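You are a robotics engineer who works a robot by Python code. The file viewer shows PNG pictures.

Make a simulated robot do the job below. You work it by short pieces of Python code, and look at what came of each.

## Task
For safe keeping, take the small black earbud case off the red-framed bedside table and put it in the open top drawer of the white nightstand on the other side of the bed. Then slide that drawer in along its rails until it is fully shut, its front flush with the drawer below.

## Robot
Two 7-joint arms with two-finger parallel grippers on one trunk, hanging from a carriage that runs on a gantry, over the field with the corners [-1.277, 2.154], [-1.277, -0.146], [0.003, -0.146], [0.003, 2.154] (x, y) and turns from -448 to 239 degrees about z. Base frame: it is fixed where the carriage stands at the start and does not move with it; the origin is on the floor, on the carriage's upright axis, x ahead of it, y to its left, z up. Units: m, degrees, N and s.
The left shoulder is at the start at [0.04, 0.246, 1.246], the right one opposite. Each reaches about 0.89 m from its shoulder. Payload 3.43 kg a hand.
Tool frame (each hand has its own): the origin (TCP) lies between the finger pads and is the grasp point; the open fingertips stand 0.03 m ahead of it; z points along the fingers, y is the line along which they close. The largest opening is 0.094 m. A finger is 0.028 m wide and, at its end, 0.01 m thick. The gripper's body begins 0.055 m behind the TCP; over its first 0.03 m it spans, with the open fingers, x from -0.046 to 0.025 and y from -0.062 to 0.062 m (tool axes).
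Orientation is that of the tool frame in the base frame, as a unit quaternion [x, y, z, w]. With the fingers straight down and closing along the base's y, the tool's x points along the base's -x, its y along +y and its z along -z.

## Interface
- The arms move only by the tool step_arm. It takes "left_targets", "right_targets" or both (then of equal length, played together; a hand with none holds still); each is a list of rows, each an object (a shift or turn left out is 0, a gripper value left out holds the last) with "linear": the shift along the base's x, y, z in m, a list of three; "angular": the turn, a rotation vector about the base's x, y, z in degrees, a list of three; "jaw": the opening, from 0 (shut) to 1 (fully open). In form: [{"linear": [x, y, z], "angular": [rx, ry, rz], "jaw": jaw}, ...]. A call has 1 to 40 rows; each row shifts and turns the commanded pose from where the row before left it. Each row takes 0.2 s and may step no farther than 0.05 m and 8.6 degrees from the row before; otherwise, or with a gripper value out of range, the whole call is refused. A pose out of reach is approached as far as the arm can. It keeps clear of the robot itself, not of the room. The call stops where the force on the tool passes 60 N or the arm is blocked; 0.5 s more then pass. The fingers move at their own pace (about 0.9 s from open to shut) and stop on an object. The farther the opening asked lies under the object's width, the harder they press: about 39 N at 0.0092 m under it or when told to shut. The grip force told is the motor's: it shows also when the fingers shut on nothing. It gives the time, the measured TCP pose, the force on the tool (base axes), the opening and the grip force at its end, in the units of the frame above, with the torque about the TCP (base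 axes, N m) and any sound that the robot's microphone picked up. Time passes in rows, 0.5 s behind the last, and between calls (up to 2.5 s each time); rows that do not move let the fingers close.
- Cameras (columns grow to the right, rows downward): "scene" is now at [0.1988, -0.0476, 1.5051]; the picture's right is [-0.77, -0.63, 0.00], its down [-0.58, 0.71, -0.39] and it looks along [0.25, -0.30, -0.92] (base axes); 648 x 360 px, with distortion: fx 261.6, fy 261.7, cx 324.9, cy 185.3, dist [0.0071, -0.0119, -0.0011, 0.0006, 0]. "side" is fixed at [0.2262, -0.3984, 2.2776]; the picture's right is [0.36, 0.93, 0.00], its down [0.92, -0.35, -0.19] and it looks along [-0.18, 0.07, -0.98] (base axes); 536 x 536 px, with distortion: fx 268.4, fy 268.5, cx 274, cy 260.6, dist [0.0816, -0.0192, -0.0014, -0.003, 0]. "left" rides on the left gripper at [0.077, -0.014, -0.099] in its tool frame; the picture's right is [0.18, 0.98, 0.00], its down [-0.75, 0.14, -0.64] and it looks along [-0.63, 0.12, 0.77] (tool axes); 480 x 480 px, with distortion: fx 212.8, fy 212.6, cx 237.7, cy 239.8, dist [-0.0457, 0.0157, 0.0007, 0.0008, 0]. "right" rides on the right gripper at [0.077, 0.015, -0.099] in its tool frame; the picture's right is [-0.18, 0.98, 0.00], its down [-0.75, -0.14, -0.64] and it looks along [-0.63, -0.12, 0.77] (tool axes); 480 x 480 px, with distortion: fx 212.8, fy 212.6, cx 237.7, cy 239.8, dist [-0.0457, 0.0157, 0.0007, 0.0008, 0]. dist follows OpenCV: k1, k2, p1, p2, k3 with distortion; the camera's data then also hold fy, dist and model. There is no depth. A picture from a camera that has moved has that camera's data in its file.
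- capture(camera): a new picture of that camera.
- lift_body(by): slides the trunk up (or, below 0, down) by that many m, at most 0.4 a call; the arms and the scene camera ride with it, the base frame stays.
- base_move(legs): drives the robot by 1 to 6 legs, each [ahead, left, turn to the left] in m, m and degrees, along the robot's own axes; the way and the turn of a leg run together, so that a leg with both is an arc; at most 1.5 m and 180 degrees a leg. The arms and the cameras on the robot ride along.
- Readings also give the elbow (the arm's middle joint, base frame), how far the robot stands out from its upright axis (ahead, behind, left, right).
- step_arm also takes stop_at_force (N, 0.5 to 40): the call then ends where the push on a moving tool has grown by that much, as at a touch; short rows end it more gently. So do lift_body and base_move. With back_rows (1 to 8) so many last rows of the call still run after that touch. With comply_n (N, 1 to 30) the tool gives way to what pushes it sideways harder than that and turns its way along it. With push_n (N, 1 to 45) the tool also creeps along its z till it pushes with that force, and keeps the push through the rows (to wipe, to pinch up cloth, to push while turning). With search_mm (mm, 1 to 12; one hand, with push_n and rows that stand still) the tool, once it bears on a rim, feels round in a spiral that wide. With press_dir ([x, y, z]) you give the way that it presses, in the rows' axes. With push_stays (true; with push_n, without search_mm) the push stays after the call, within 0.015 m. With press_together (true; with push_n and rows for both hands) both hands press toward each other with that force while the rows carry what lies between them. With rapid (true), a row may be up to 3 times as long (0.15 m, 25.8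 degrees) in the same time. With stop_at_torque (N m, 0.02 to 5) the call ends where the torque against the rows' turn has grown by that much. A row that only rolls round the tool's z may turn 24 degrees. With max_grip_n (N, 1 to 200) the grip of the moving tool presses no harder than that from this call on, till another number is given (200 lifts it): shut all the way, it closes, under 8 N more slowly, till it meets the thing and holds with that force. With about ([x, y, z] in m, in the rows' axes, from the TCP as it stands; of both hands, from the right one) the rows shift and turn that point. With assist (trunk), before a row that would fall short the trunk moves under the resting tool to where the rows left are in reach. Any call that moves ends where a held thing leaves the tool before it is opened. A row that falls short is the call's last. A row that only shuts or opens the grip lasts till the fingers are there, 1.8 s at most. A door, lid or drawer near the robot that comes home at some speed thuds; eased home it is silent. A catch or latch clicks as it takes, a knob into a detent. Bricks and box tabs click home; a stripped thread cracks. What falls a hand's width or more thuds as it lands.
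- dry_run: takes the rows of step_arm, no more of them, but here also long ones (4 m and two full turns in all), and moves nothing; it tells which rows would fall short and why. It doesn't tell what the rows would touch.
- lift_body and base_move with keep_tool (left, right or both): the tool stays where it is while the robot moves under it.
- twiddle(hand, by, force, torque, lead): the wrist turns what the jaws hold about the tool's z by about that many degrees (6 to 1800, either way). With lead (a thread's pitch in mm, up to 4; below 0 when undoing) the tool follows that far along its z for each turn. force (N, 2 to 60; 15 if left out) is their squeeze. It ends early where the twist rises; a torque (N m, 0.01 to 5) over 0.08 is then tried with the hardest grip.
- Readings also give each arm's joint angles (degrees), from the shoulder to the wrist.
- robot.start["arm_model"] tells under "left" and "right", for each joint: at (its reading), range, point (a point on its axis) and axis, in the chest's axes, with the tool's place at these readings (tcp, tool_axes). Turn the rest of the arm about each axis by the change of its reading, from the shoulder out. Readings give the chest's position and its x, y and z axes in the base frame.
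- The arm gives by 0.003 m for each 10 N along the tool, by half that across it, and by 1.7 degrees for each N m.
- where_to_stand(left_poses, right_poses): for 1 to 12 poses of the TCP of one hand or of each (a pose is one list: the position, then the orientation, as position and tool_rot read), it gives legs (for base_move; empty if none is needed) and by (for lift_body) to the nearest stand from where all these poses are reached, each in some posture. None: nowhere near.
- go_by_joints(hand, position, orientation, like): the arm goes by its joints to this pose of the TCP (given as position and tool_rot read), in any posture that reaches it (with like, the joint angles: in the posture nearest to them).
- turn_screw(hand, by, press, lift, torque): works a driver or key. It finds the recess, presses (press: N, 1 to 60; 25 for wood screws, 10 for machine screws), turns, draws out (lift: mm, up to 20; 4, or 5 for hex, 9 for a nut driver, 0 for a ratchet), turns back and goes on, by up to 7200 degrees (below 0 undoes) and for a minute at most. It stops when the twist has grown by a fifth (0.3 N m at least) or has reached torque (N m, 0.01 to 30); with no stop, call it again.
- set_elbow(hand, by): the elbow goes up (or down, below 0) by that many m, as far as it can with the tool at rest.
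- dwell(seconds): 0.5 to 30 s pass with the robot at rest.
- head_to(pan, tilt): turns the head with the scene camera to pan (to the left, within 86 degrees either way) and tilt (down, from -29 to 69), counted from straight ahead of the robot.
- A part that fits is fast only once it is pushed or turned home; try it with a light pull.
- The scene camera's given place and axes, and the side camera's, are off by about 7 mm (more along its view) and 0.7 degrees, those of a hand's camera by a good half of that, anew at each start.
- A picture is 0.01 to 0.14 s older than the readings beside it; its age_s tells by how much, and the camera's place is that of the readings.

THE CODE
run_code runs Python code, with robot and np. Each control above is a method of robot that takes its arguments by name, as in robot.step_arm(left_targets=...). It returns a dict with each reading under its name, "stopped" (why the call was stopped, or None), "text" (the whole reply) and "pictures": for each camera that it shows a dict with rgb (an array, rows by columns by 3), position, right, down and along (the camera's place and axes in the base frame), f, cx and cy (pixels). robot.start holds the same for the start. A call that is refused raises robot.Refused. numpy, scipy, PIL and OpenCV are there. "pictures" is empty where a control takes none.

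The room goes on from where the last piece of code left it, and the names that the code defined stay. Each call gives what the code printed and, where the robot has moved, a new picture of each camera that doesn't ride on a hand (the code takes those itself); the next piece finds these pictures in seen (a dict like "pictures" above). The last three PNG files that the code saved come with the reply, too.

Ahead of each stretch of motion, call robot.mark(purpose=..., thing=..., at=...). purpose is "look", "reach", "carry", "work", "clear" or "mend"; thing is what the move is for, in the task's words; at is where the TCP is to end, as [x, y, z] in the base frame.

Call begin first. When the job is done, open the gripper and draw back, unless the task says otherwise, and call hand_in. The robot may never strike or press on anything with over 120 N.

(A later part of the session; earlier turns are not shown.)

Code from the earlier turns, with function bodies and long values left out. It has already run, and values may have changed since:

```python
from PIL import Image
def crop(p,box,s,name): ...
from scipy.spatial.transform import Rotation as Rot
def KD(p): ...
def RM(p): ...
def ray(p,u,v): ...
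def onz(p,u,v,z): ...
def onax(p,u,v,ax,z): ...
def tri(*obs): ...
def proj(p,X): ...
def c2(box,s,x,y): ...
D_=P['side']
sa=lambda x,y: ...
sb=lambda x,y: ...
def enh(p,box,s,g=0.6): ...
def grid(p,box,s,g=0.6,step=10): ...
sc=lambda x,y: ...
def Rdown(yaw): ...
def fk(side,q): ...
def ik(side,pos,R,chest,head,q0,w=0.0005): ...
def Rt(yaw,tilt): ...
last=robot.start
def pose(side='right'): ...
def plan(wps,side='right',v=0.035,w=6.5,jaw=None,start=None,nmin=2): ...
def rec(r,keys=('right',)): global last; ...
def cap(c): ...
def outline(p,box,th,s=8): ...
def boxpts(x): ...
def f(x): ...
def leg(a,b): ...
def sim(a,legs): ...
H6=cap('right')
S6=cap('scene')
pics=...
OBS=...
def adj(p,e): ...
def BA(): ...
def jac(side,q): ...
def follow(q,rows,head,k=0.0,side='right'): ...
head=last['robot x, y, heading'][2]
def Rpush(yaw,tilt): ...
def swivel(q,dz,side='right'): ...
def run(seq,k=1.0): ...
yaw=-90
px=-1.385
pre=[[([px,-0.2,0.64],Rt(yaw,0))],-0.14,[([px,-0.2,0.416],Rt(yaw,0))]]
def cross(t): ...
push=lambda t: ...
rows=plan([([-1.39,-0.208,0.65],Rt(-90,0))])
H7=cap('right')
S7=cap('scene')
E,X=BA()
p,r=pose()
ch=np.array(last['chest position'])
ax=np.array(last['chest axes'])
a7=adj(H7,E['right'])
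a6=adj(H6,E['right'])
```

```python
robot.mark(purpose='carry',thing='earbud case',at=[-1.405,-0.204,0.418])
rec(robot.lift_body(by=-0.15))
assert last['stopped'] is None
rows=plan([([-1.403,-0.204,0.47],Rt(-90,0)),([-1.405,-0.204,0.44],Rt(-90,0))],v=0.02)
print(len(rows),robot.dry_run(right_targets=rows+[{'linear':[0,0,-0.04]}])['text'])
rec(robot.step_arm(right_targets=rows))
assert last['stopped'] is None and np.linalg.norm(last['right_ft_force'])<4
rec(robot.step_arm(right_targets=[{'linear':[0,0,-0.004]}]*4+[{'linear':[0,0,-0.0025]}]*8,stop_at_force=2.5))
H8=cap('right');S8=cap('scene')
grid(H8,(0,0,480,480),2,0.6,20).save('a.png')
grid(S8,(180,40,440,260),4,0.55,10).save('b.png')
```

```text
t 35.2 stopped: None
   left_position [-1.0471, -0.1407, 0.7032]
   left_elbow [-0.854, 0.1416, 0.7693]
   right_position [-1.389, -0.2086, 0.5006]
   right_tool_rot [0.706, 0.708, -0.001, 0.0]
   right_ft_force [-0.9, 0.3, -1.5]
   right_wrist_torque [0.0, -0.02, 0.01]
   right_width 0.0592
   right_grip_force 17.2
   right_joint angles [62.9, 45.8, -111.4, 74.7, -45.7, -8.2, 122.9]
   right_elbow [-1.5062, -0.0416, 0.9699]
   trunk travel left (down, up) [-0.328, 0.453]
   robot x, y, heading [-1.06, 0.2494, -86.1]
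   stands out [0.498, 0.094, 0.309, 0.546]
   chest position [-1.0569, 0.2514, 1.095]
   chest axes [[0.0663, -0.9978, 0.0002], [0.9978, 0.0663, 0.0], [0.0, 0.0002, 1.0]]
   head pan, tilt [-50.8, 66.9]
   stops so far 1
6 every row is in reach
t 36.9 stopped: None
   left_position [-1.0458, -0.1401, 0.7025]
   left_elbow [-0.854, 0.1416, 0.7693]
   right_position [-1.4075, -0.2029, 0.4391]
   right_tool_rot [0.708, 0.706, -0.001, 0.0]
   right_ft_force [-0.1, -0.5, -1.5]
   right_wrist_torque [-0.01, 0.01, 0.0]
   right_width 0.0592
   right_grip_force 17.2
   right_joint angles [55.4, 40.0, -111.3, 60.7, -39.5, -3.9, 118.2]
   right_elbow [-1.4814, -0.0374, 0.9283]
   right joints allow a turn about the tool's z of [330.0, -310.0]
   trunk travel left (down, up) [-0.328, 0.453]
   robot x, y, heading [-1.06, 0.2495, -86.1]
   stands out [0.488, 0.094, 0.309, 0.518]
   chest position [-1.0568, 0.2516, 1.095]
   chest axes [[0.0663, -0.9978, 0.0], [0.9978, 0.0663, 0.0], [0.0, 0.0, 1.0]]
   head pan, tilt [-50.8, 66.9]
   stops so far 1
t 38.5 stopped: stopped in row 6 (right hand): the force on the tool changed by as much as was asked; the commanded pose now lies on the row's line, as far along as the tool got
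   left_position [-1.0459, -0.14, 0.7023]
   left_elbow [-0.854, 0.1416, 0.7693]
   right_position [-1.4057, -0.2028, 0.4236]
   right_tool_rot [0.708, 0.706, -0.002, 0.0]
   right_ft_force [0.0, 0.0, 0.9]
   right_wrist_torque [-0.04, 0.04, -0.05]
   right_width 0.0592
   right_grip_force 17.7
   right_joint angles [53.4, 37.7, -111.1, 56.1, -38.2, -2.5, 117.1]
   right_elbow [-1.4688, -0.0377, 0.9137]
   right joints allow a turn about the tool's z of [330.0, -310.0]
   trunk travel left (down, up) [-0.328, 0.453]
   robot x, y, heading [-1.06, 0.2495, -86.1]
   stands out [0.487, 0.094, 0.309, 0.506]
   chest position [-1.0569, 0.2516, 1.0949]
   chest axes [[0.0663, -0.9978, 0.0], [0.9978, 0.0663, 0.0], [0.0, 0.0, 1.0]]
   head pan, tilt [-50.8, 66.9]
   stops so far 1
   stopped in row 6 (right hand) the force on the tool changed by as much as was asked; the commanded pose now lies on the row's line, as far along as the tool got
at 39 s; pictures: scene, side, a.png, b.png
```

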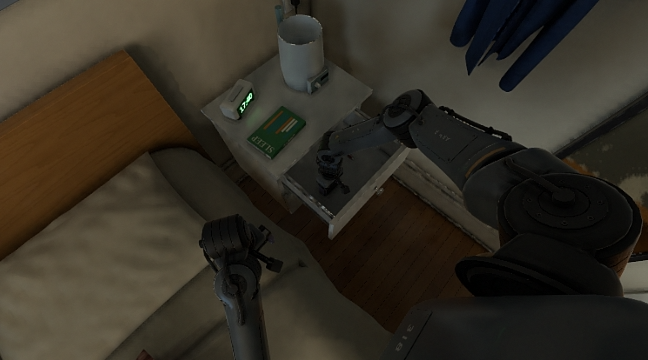

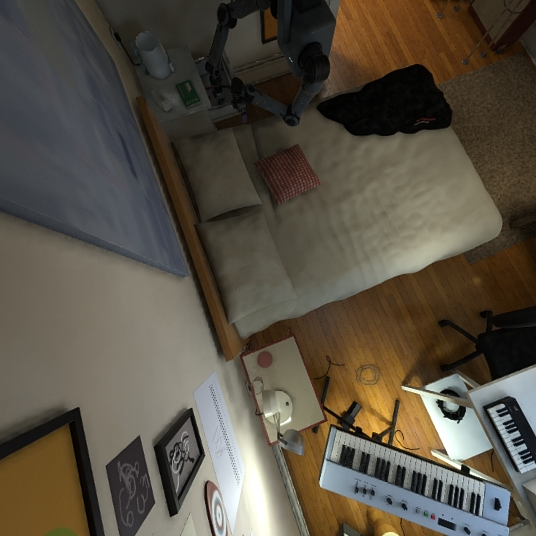

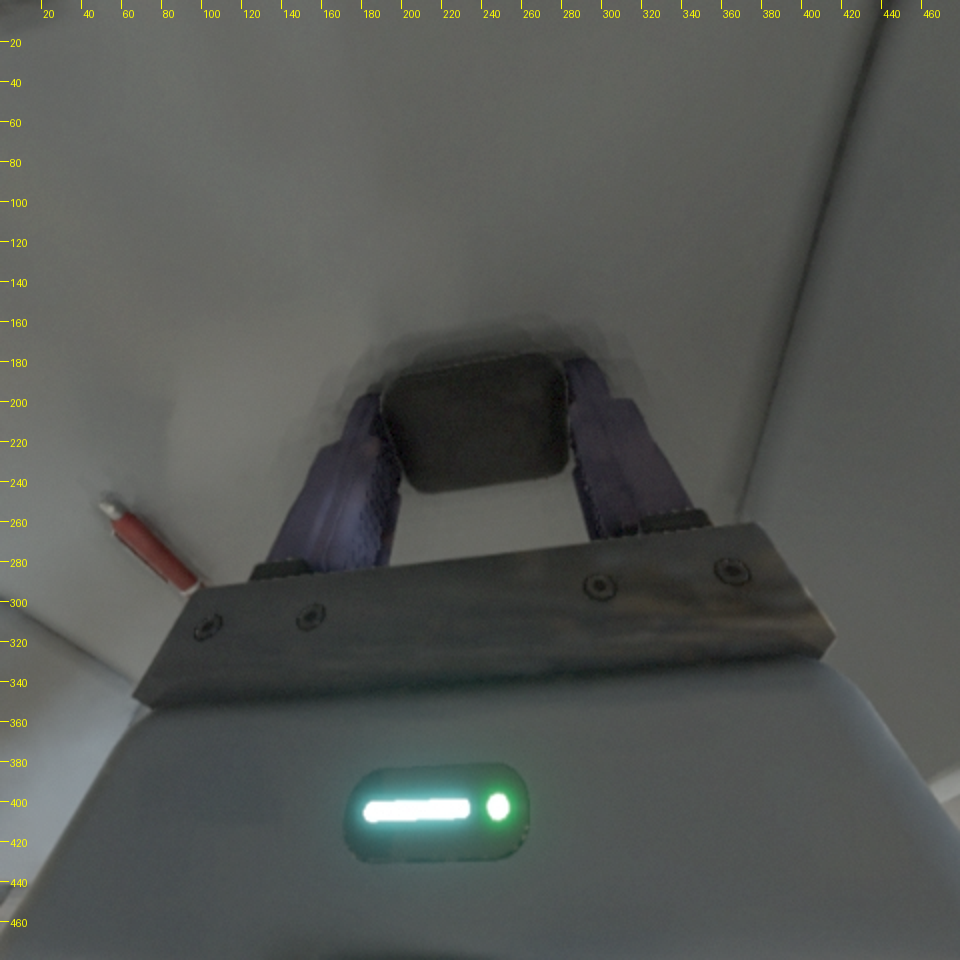

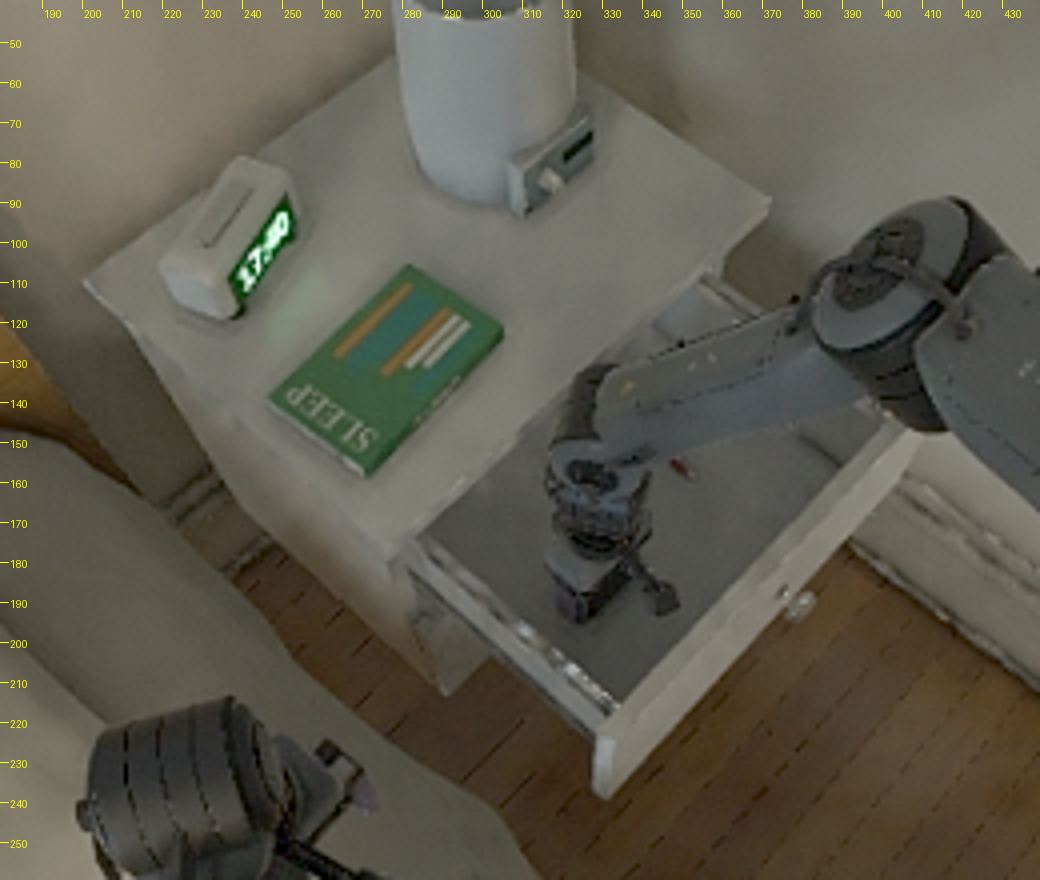

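```python
robot.mark(purpose='clear',thing='earbud case',at=[-1.405,-0.203,0.544])
rec(robot.step_arm(right_targets=[{'jaw':0.88}]))
assert last['right_width']>0.075
rec(robot.lift_body(by=0.12))
H9=cap('right')
grid(H9,(0,0,480,480),2,0.6,20).save('a.png')
head=last['robot x, y, heading'][2];yaw=-90
def cross(t): return [([-1.40,-0.185,0.60],Rpush(yaw,4)),([-1.395,-0.11,0.635],Rpush(yaw,16)),([-1.395,-0.03,0.625],Rpush(yaw,28)),([-1.41,0.0,0.575],Rpush(yaw,t)),([-1.42,-0.012,0.535],Rpush(yaw,t))]
run([cross(38),[([-1.42,-0.29,0.535],Rpush(yaw,38))]])
```

```text
t 39.5 stopped: None
   left_position [-1.0459, -0.14, 0.7024]
   left_elbow [-0.854, 0.1416, 0.7693]
   right_position [-1.4058, -0.2028, 0.4236]
   right_tool_rot [0.708, 0.706, -0.002, 0.0]
   right_ft_force [-0.3, 0.6, 0.1]
   right_mean force [-0.29, 0.21, 0.15]
   right_wrist_torque [0.0, -0.01, -0.01]
   right_width 0.0832
   right_grip_force 0.0
   right_joint angles [53.4, 37.7, -111.1, 56.1, -38.2, -2.4, 117.1]
   right_elbow [-1.4688, -0.0377, 0.9137]
   right joints allow a turn about the tool's z of [330.0, -310.0]
   trunk travel left (down, up) [-0.328, 0.453]
   robot x, y, heading [-1.06, 0.2495, -86.1]
   stands out [0.487, 0.094, 0.309, 0.505]
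   chest position [-1.0569, 0.2517, 1.095]
   chest axes [[0.0663, -0.9978, 0.0], [0.9978, 0.0663, 0.0], [0.0, 0.0, 1.0]]
   head pan, tilt [-50.8, 66.9]
   stops so far 1
t 41.6 stopped: None
   left_position [-1.0463, -0.1415, 0.8227]
   left_elbow [-0.8537, 0.141, 0.8856]
   right_position [-1.4062, -0.2027, 0.5435]
   right_tool_rot [0.708, 0.706, -0.001, -0.001]
   right_ft_force [-0.2, 0.7, -0.4]
   right_wrist_torque [0.01, -0.03, 0.02]
   right_width 0.0832
   right_grip_force 0.1
   right_joint angles [53.6, 38.1, -110.9, 56.9, -38.5, -2.8, 117.2]
   right_elbow [-1.4695, -0.0392, 1.0355]
   trunk travel left (down, up) [-0.448, 0.333]
   robot x, y, heading [-1.06, 0.2495, -86.1]
   stands out [0.487, 0.094, 0.309, 0.508]
   chest position [-1.0574, 0.2524, 1.2114]
   chest axes [[0.0663, -0.9978, -0.0001], [0.9978, 0.0663, 0.0], [0.0, -0.0001, 1.0]]
   head pan, tilt [-50.8, 66.9]
   stops so far 1
   [-1.42  -0.012  0.535] 12 [  18.   56. -112.   86.   44.  -32.   84.] elbow [-1.56  0.12  1.01] outmost [-1.604  0.093  1.096]
   [-1.42  -0.29   0.535] 10 [ 33.  42. -88.  57.   3. -17.  91.] elbow [-1.49  0.03  0.98] outmost [-1.562  0.121  1.007]
at 42 s; pictures: scene, side, a.png
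```

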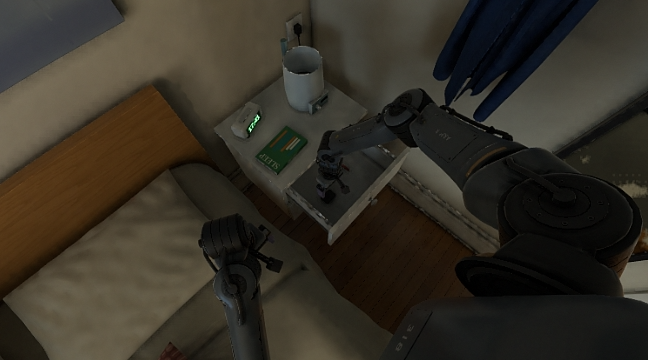

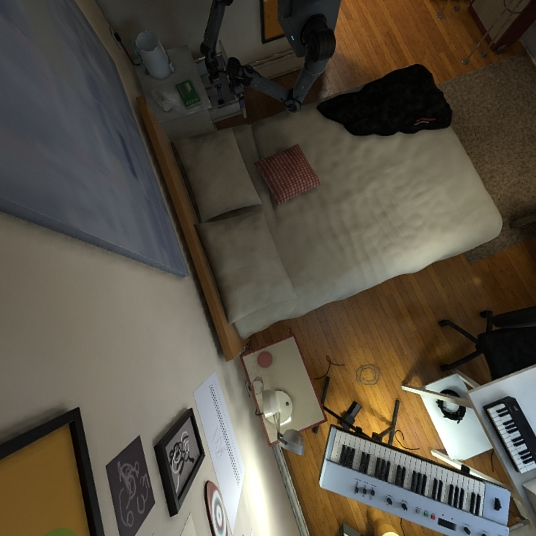

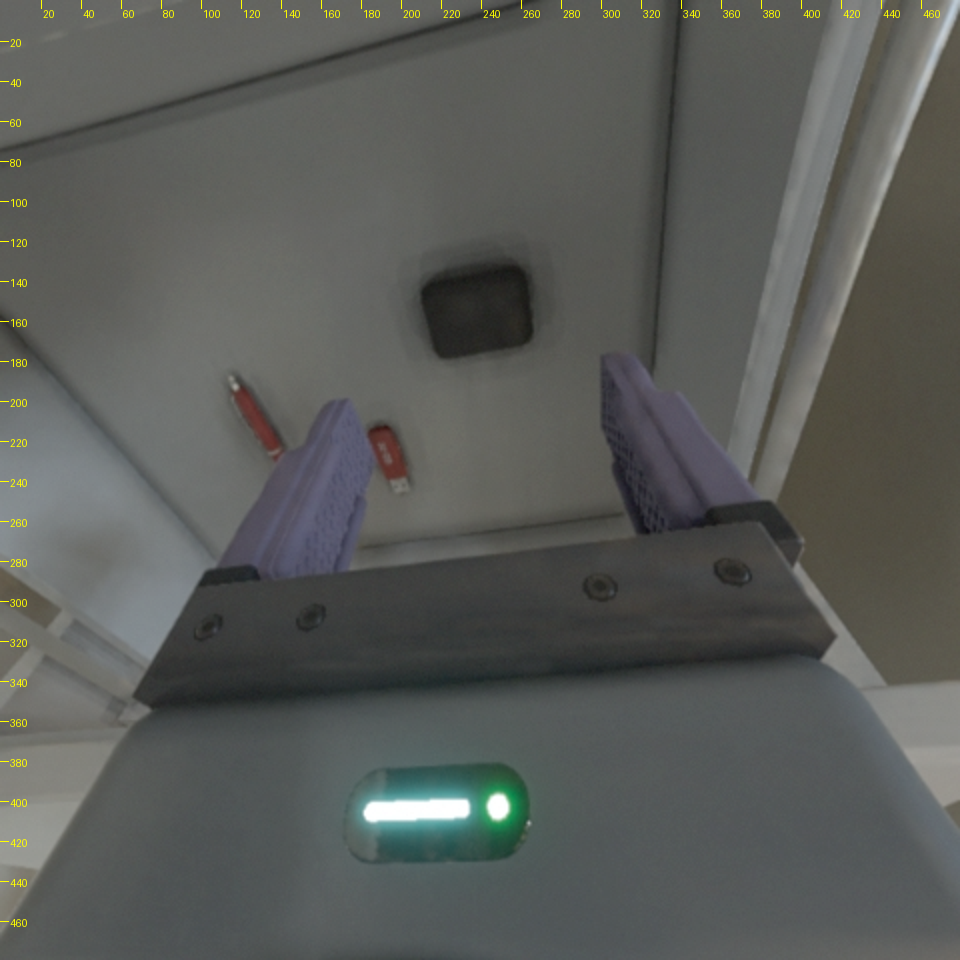

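```python
S9=cap('scene')
a=lambda p:adj(p,E['scene'])
print('tips',tri((a(S6),427,131),(a(S8),468,76),(a(S9),446,111)),tri((a(S6),457,143),(a(S8),503,91),(a(S9),477,122)),tri((a(S6),421,100),(a(S8),454,46),(a(S9),437,81)))
def cross(t,x): return [([-1.39,-0.19,0.595],Rpush(yaw,3)),([x,-0.125,0.625],Rpush(yaw,13)),([x,-0.04,0.622],Rpush(yaw,26)),([x-0.025,-0.005,0.575],Rpush(yaw,t-2)),([-1.40,-0.012,0.53],Rpush(yaw,t))]
for x in (-1.35,-1.32):
    for k in (1,2): run([cross(38,x),[([-1.40,-0.29,0.53],Rpush(yaw,38))]],k)
rows=plan(cross(38,-1.33),v=0.03)
# clearance of fingertips and camera over the drawer front
p,r=pose()
for i,row in enumerate(rows):
    p=p+row['linear'];r=Rot.from_rotvec(row['angular'],degrees=True)*r
    print(i,p,(p+r.apply([0.014,0,0.03]))[1:],(p+r.apply([-0.014,0,0.03]))[1:],(p+r.apply([0.085,0.015,-0.075]))[1:])
print(robot.dry_run(right_targets=rows+[{'linear':[0,-0.29,0]}])['text'])
```

```text
tips (array([-1.6651, -0.0119,  0.9048]), [0.0029, 0.0011, 0.0036]) (array([-1.7076,  0.0701,  0.8843]), [0.002, 0.0002, 0.0018]) (array([-1.7808, -0.0987,  0.8676]), [0.0016, 0.0021, 0.0027])
   [-1.4   -0.012  0.53 ] 12 [  20.   54. -115.   86.   45.  -35.   84.] elbow [-1.55  0.11  1.  ] outmost [-1.586  0.085  1.063]
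   [-1.4  -0.29  0.53] 10 [ 34.  40. -89.  56.   4. -19.  92.] elbow [-1.49  0.03  0.98] outmost [-1.552  0.112  0.998]
   [-1.4   -0.012  0.53 ] 12 [  12.   55. -103.   86.   43.  -32.   79.] elbow [-1.56  0.14  1.  ] outmost [-1.589  0.102  1.058]
   [-1.4  -0.29  0.53] 10 [ 27.  40. -75.  56.   2. -19.  82.] elbow [-1.48  0.05  0.97] outmost [-1.557  0.138  0.996]
   [-1.4   -0.012  0.53 ] 13 [  22.   53. -118.   86.   46.  -35.   85.] elbow [-1.55  0.11  1.  ] outmost [-1.573  0.065  1.056]
   [-1.4  -0.29  0.53] 10 [ 35.  41. -91.  56.   4. -19.  93.] elbow [-1.49  0.03  0.98] outmost [-1.551  0.106  0.999]
   [-1.4   -0.012  0.53 ] 13 [  13.   55. -104.   86.   43.  -32.   79.] elbow [-1.56  0.14  1.  ] outmost [-1.578  0.083  1.05 ]
   [-1.4  -0.29  0.53] 10 [ 27.  40. -76.  56.   2. -19.  82.] elbow [-1.48  0.05  0.97] outmost [-1.557  0.135  0.996]
0 [-1.4041 -0.2016  0.5558] [-0.1879  0.5257] [-0.2159  0.526 ] [-0.1159  0.6299]
1 [-1.3982 -0.1971  0.5782] [-0.184   0.5478] [-0.212   0.5487] [-0.1098  0.6506]
2 [-1.3883 -0.1886  0.5969] [-0.1764  0.5662] [-0.2044  0.5678] [-0.0993  0.6667]
3 [-1.3693 -0.1744  0.6096] [-0.1638  0.5782] [-0.1916  0.5813] [-0.0817  0.6748]
4 [-1.3462 -0.1545  0.6195] [-0.1455  0.5876] [-0.1731  0.5921] [-0.0586  0.6799]
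5 [-1.3311 -0.1321  0.6246] [-0.1247  0.5924] [-0.1521  0.5982] [-0.0333  0.6802]
6 [-1.33   -0.1076  0.6249] [-0.1023  0.5922] [-0.1293  0.5998] [-0.0054  0.6738]
7 [-1.33   -0.0779  0.6241] [-0.075   0.5912] [-0.1013  0.6007] [0.0276 0.6656]
8 [-1.33   -0.0501  0.6228] [-0.0496  0.5897] [-0.0752  0.6011] [0.0581 0.6566]
9 [-1.332  -0.0294  0.6171] [-0.0313  0.584 ] [-0.056   0.5973] [0.0809 0.6429]
10 [-1.3432 -0.0113  0.5947] [-0.0156  0.5619] [-0.0393  0.5769] [0.1006 0.6123]
11 [-1.3574 -0.005   0.5717] [-0.0114  0.5392] [-0.034   0.5557] [0.1079 0.5821]
12 [-1.3744 -0.0058  0.5525] [-0.0127  0.5201] [-0.0351  0.5369] [0.1072 0.5613]
13 [-1.3909 -0.009   0.5374] [-0.0163  0.5051] [-0.0384  0.5222] [0.1041 0.5449]
14 [-1.4   -0.012  0.53 ] [-0.0194  0.4977] [-0.0415  0.515 ] [0.1012 0.5368]
every row is in reach
at 42 s; pictures: scene, side
```

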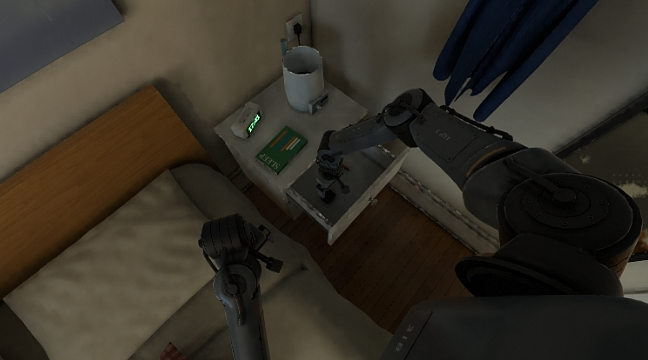

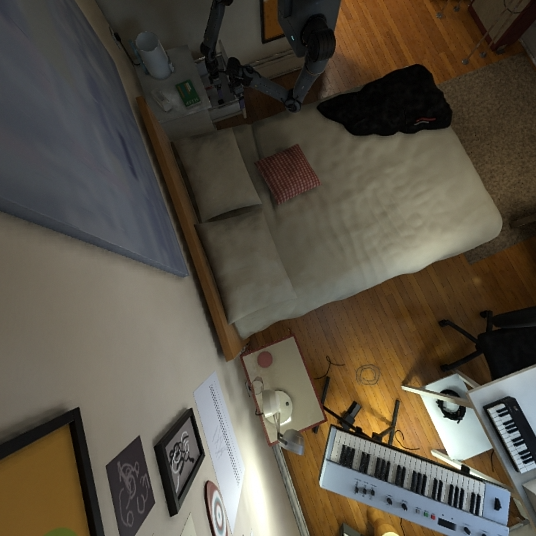

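```python
r3=plan([([-1.39,-0.208,0.65],Rt(-90,0))],start=(np.array([-1.3274,-0.2067,0.8409]),Rot.from_quat([0.685,0.728,0.002,0.001])))
qa=np.array([62.7,45.9,-111.0,74.8,-46.0,-8.4,122.8]);errs=[]
for k in (0,0.5,1,2):
    q=follow([81.8,53.7,-104.3,103.5,-70.4,-9.3,139.0],r3,head,k)[-1];e=fk('right',q)[0][3]-fk('right',qa)[0][3];errs.append(np.linalg.norm(e));print(k,q.round(0),e)
assert min(errs)<0.015
wps=[([-1.385,-0.19,0.60],Rpush(yaw,3)),([-1.32,-0.125,0.63],Rpush(yaw,13)),([-1.315,-0.035,0.627],Rpush(yaw,26)),([-1.345,0.0,0.575],Rpush(yaw,36)),([-1.40,-0.012,0.53],Rpush(yaw,38))]
run([wps],0.5)
rows=plan(wps,v=0.03,jaw=0.0)
print(len(rows),robot.dry_run(right_targets=rows)['text'])
robot.mark(purpose='reach',thing='top drawer',at=[-1.40,-0.012,0.53])
rec(robot.step_arm(right_targets=rows))
H10=cap('right');S10=cap('scene')
grid(H10,(0,0,480,480),2,0.6,20).save('a.png')
grid(S10,(180,60,440,280),4,0.55,10).save('b.png')
```

```text
0 [  63.   46. -111.   75.  -45.   -8.  123.] [-0.0006 -0.0008  0.0003]
0.5 [  61.   47. -108.   75.  -47.  -10.  121.] [-0.0059 -0.0027 -0.0053]
1 [  59.   47. -104.   74.  -48.  -11.  120.] [-0.0104 -0.004  -0.0103]
2 [ 56.  47. -99.  74. -50. -13. 117.] [-0.0181 -0.0058 -0.0188]
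   [-1.4   -0.012  0.53 ] 14 [  28.   51. -127.   85.   47.  -38.   90.] elbow [-1.54  0.09  1.  ] outmost [-1.569  0.047  1.065]
16 every row is in reach
t 45.2 stopped: None
   left_position [-1.046, -0.1416, 0.823]
   left_elbow [-0.8549, 0.1415, 0.8887]
   right_position [-1.4001, -0.0138, 0.53]
   right_tool_rot [0.668, 0.67, -0.227, 0.232]
   right_ft_force [0.7, 0.3, 0.4]
   right_wrist_torque [0.0, 0.02, -0.01]
   right_width 0.0007
   right_grip_force 0.0
   right_joint angles [23.9, 51.1, -120.8, 82.7, 45.0, -34.5, 88.3]
   right_elbow [-1.5417, 0.0981, 0.9973]
   right joints allow a turn about the tool's z of [180.0, -270.0]
   trunk travel left (down, up) [-0.448, 0.333]
   robot x, y, heading [-1.06, 0.2495, -86.1]
   stands out [0.445, 0.094, 0.309, 0.572]
   chest position [-1.0566, 0.2531, 1.2149]
   chest axes [[0.0663, -0.9978, 0.0], [0.9978, 0.0663, 0.0], [0.0, 0.0, 1.0]]
   head pan, tilt [-50.8, 66.9]
   stops so far 1
at 45 s; pictures: scene, side, a.png, b.png
```

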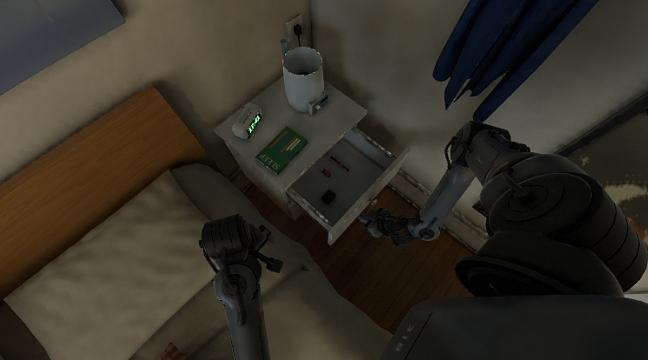

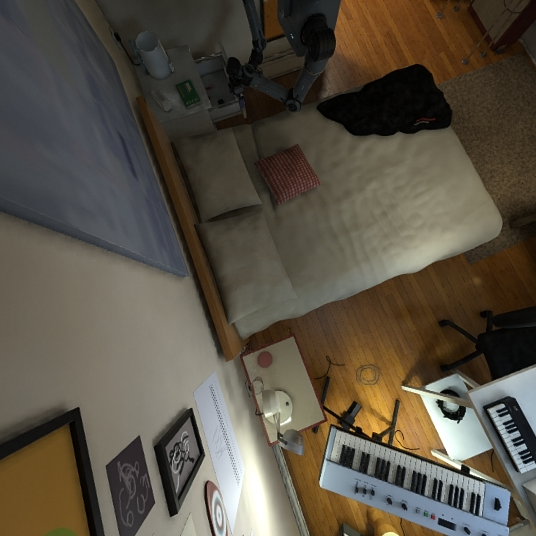

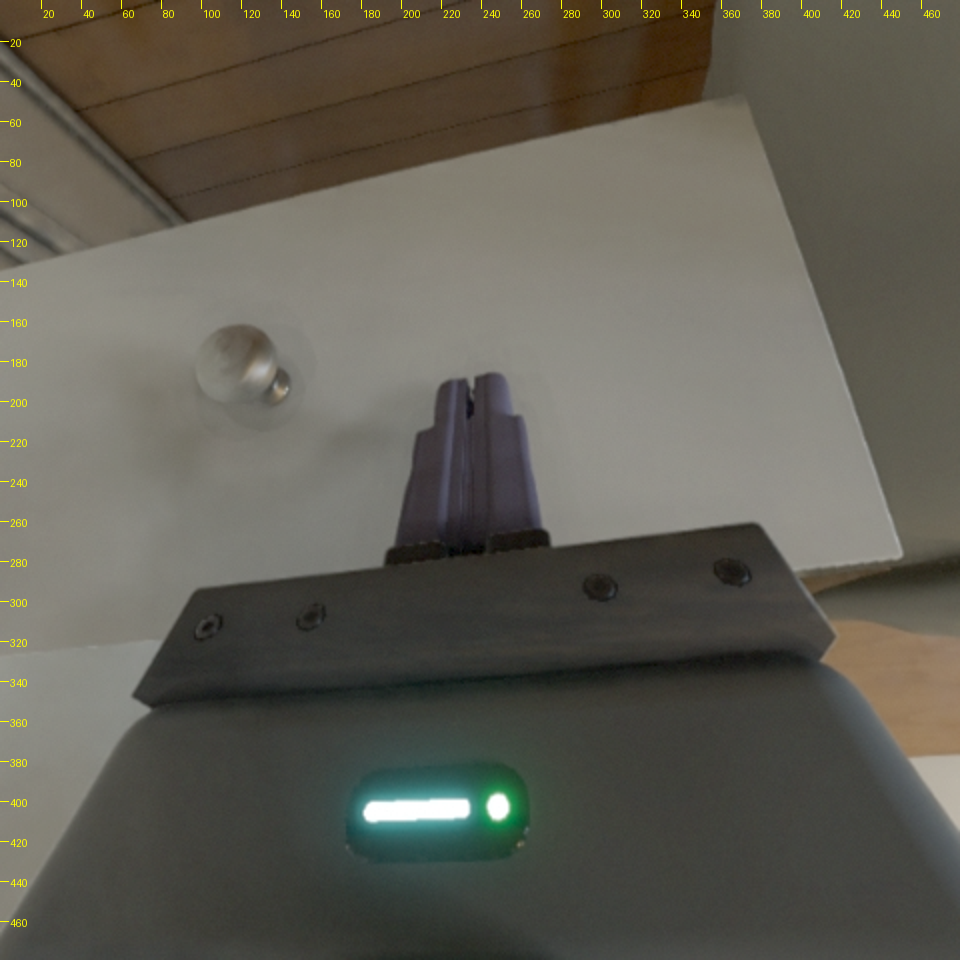

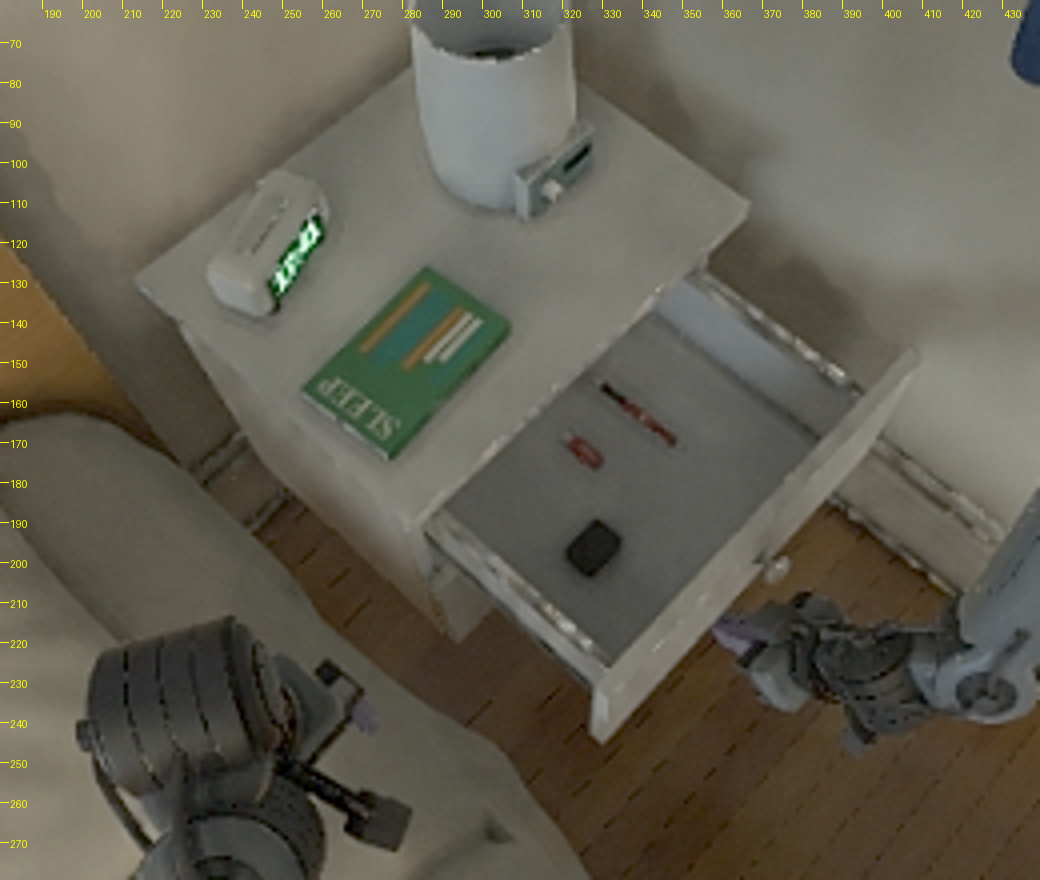

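```python
robot.mark(purpose='work',thing='top drawer',at=[-1.40,-0.275,0.53])
steps=[0.005,0.006,0.007,0.009,0.012]+[0.015]*10+[0.012,0.009,0.007,0.005]
rows=[{'linear':[0,-d,0]} for d in steps]
for i in range(3): rows[i]['angular']=[-2,0,0]
print(sum(steps),robot.dry_run(right_targets=rows+[{'linear':[0,-0.07,0]}])['text'])
rec(robot.step_arm(right_targets=rows))
H11=cap('right');S11=cap('scene');L11=cap('left')
grid(H11,(0,0,480,480),2,0.6,20).save('a.png')
grid(S11,(180,60,440,280),4,0.55,10).save('b.png')
grid(L11,(0,0,300,300),3,0.6,20).save('c.png')
```

```text
0.222 every row is in reach
t 49.3 stopped: None
   left_position [-1.0458, -0.141, 0.8228]
   left_elbow [-0.8549, 0.1415, 0.8887]
   right_position [-1.3991, -0.2329, 0.5293]
   right_tool_rot [0.655, 0.657, -0.261, 0.266]
   right_ft_force [0.4, 3.1, -1.1]
   right_wrist_torque [0.09, -0.02, 0.0]
   right_width 0.0009
   right_grip_force 0.1
   right_joint angles [35.5, 41.4, -109.5, 60.4, 22.0, -23.5, 99.9]
   right_elbow [-1.4908, 0.0339, 0.9868]
   right joints allow a turn about the tool's z of [210.0, -300.0]
   trunk travel left (down, up) [-0.448, 0.333]
   robot x, y, heading [-1.06, 0.2495, -86.1]
   stands out [0.493, 0.094, 0.31, 0.523]
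   chest position [-1.0564, 0.2536, 1.2149]
   chest axes [[0.0663, -0.9978, -0.0005], [0.9978, 0.0663, 0.0002], [-0.0002, -0.0005, 1.0]]
   head pan, tilt [-50.8, 66.9]
   stops so far 1
at 49 s; pictures: scene, side, a.png, b.png, c.png
```

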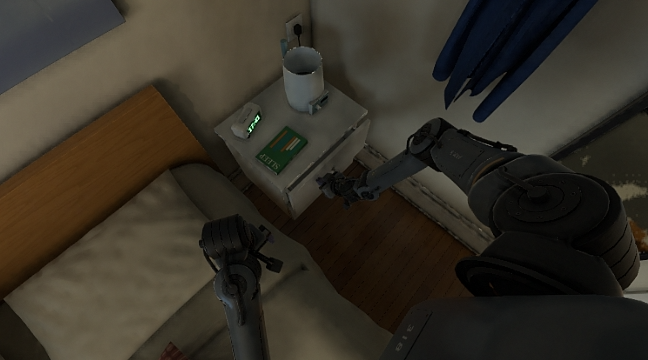

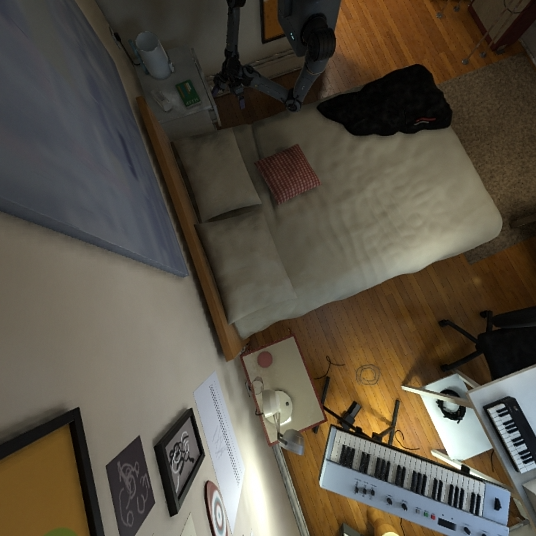

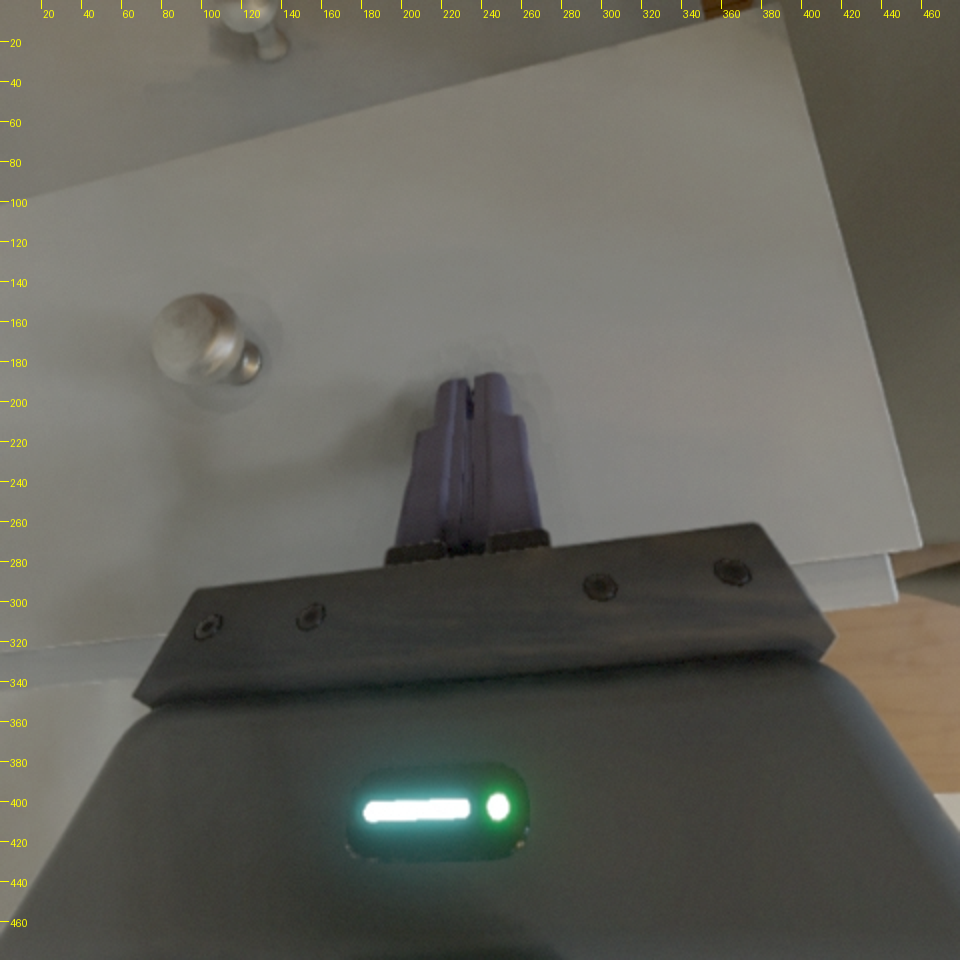

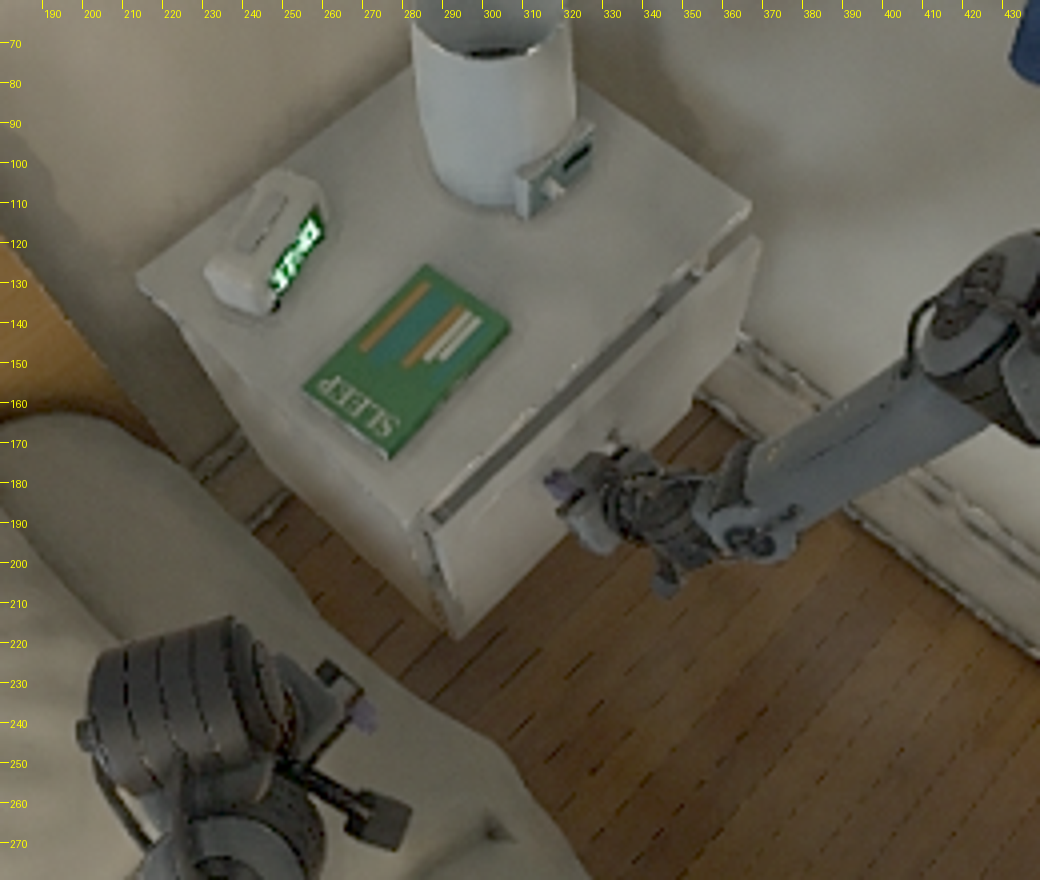

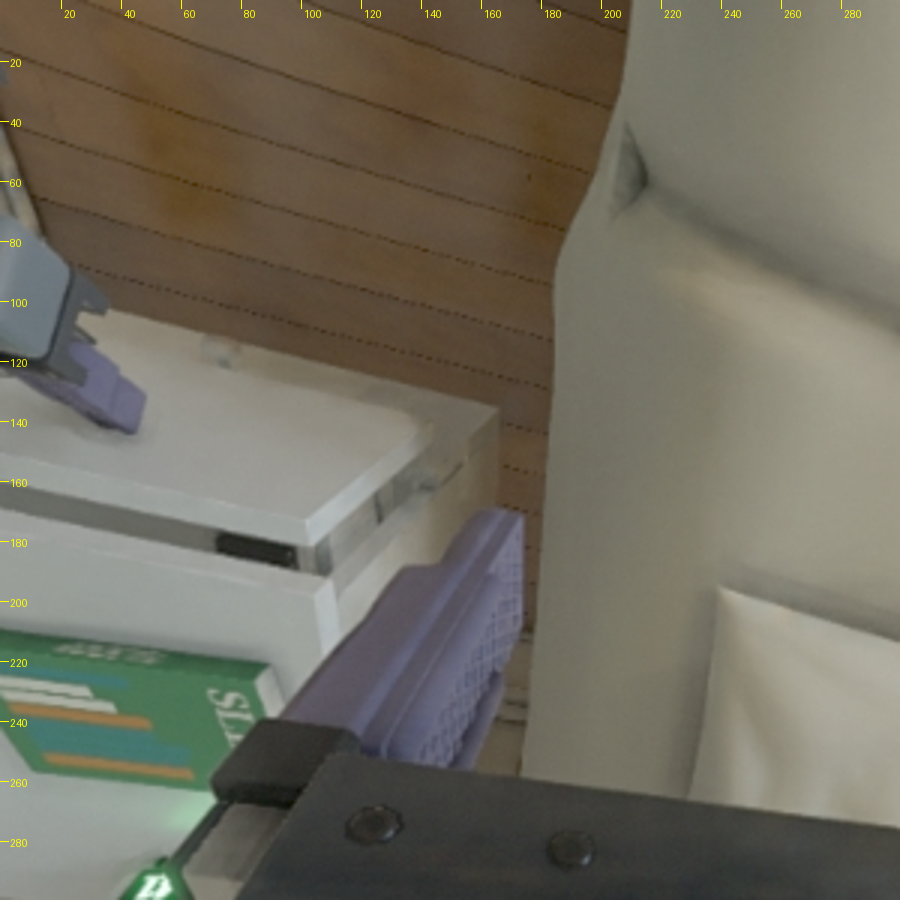

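```python
robot.mark(purpose='work',thing='top drawer',at=[-1.40,-0.275,0.53])
rows=[{'linear':[0,-0.005,0]}]*6+[{'linear':[0,-0.0025,0]}]*12
rec(robot.step_arm(right_targets=rows,stop_at_force=10))
H12=cap('right');S12=cap('scene');L12=cap('left')
grid(H12,(0,0,480,480),2,0.6,20).save('a.png')
grid(S12,(180,60,440,280),4,0.55,10).save('b.png')
grid(L12,(0,80,200,240),5,0.6,10).save('c.png')
```

```text
t 52.8 stopped: stopped in row 15 (right hand): the force on the tool changed by as much as was asked; the commanded pose now lies on the row's line, as far along as the tool got
   left_position [-1.046, -0.1391, 0.8226]
   left_elbow [-0.8533, 0.1403, 0.8921]
   right_position [-1.398, -0.2771, 0.529]
   right_tool_rot [0.656, 0.656, -0.262, 0.265]
   right_ft_force [-1.3, 3.9, -1.4]
   right_wrist_torque [0.05, 0.02, -0.01]
   right_width 0.0008
   right_grip_force 0.8
   right_joint angles [37.7, 37.0, -108.1, 51.9, 17.1, -19.3, 102.6]
   right_elbow [-1.4661, 0.0149, 0.9802]
   right joints allow a turn about the tool's z of [310.0, -300.0]
   trunk travel left (down, up) [-0.449, 0.332]
   robot x, y, heading [-1.06, 0.2494, -86.1]
   stands out [0.537, 0.094, 0.309, 0.5]
   chest position [-1.0573, 0.253, 1.2155]
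   chest axes [[0.0663, -0.9978, -0.0007], [0.9978, 0.0663, -0.0001], [0.0001, -0.0007, 1.0]]
   head pan, tilt [-50.8, 66.9]
   heard click
   stops so far 1
   stopped in row 15 (right hand) the force on the tool changed by as much as was asked; the commanded pose now lies on the row's line, as far along as the tool got
at 53 s; pictures: scene, side, a.png, b.png, c.png
```

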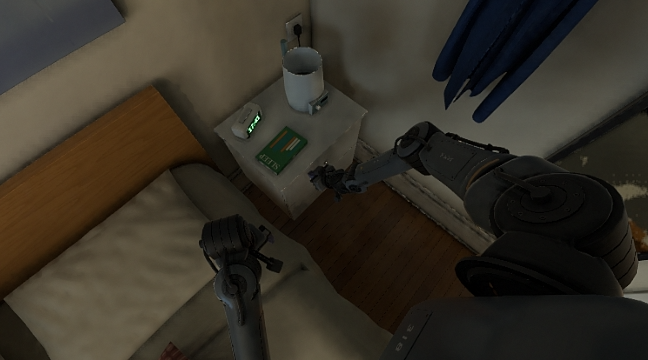

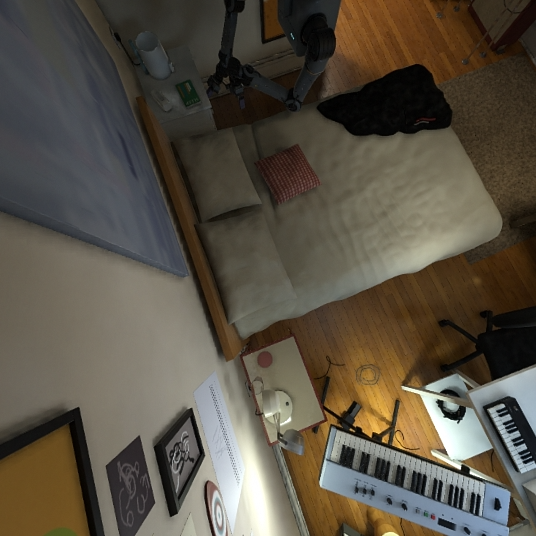

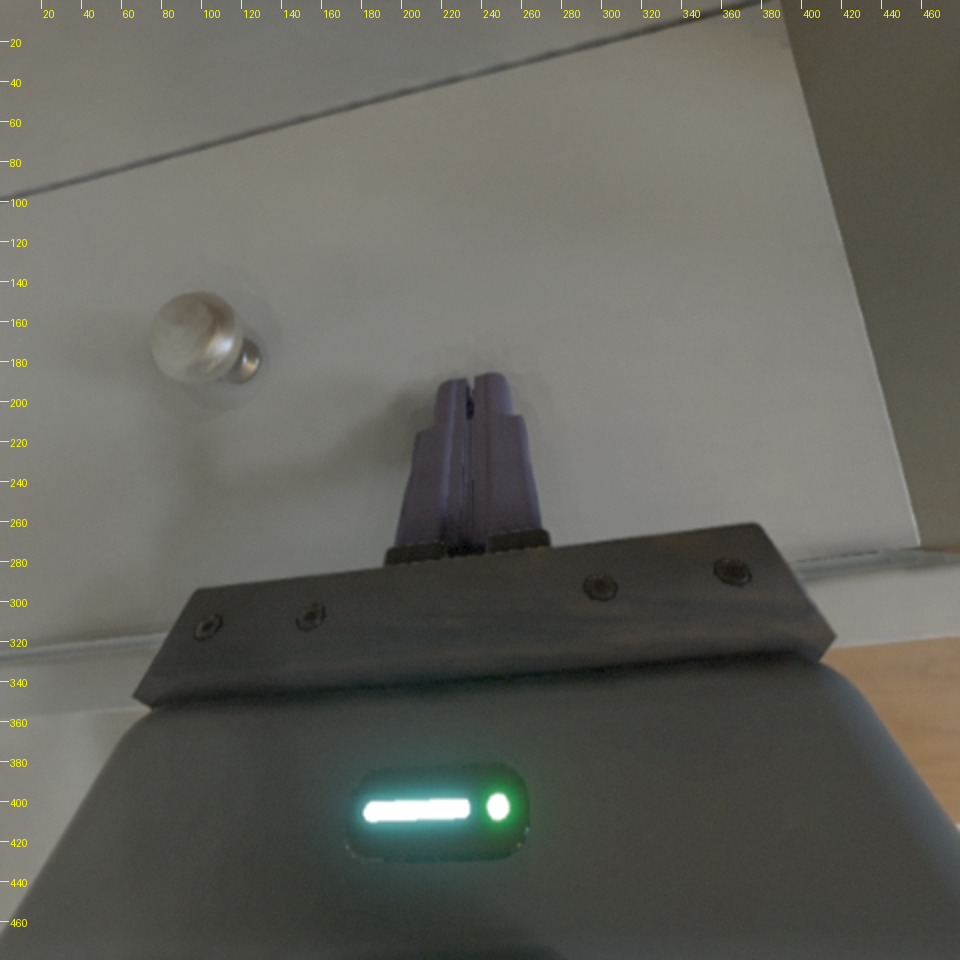

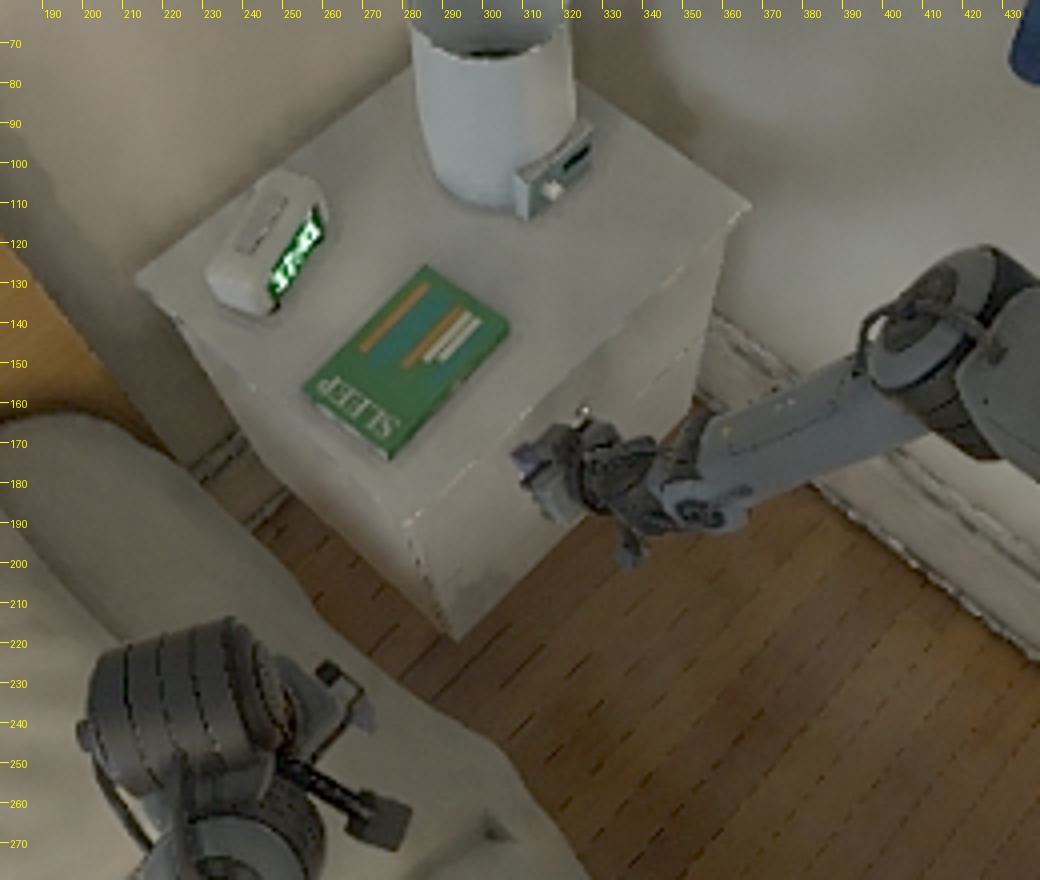

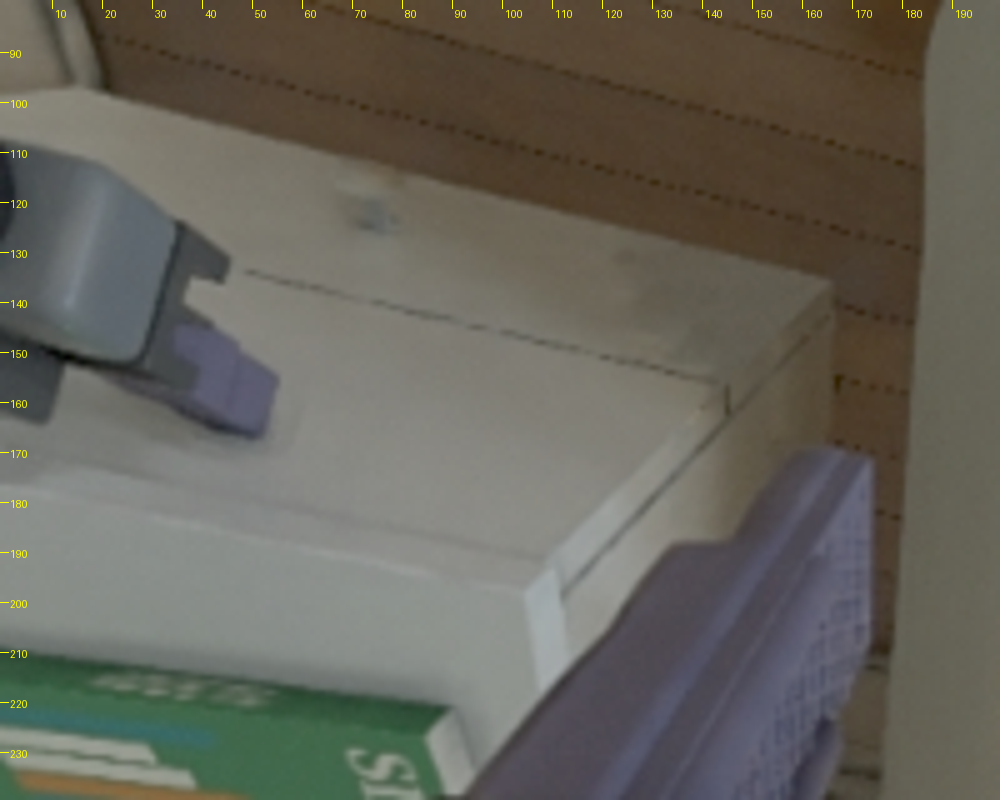

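```python
robot.mark(purpose='clear',thing='top drawer',at=[-1.385,-0.15,0.55])
p,r=pose()
rows=plan([([-1.385,-0.15,0.55],r)],v=0.028)
for x in rows[1:]: x['jaw']=1.0
rec(robot.step_arm(right_targets=rows))
H13=cap('right');L13=cap('left');D13=cap('side')
grid(H13,(0,0,480,480),2,0.6,20).save('a.png')
grid(L13,(60,110,190,230),8,0.6,10).save('b.png')
W=Image.new('RGB',(1300,800));W.paste(enh(D_,(220,310,350,470),5,0.8),(0,0));W.paste(enh(D13,(220,310,350,470),5,0.8),(650,0));W.save('c.png')
```

```text
t 54.6 stopped: None
   left_position [-1.0465, -0.14, 0.8237]
   left_elbow [-0.8533, 0.1403, 0.8921]
   right_position [-1.3875, -0.153, 0.5506]
   right_tool_rot [0.657, 0.656, -0.262, 0.264]
   right_ft_force [0.2, 0.6, 0.0]
   right_wrist_torque [0.01, -0.02, 0.01]
   right_width 0.0937
   right_grip_force 0.0
   right_joint angles [32.9, 48.6, -113.8, 77.3, 32.8, -32.6, 92.4]
   right_elbow [-1.5282, 0.0557, 1.0005]
   right joints allow a turn about the tool's z of [190.0, -280.0]
   trunk travel left (down, up) [-0.449, 0.332]
   robot x, y, heading [-1.06, 0.2495, -86.1]
   stands out [0.445, 0.094, 0.309, 0.558]
   chest position [-1.0565, 0.2528, 1.2164]
   chest axes [[0.0663, -0.9978, -0.0001], [0.9978, 0.0663, 0.0], [0.0, -0.0001, 1.0]]
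   head pan, tilt [-50.8, 66.9]
   stops so far 1
at 55 s; pictures: scene, side, a.png, b.png, c.png
```

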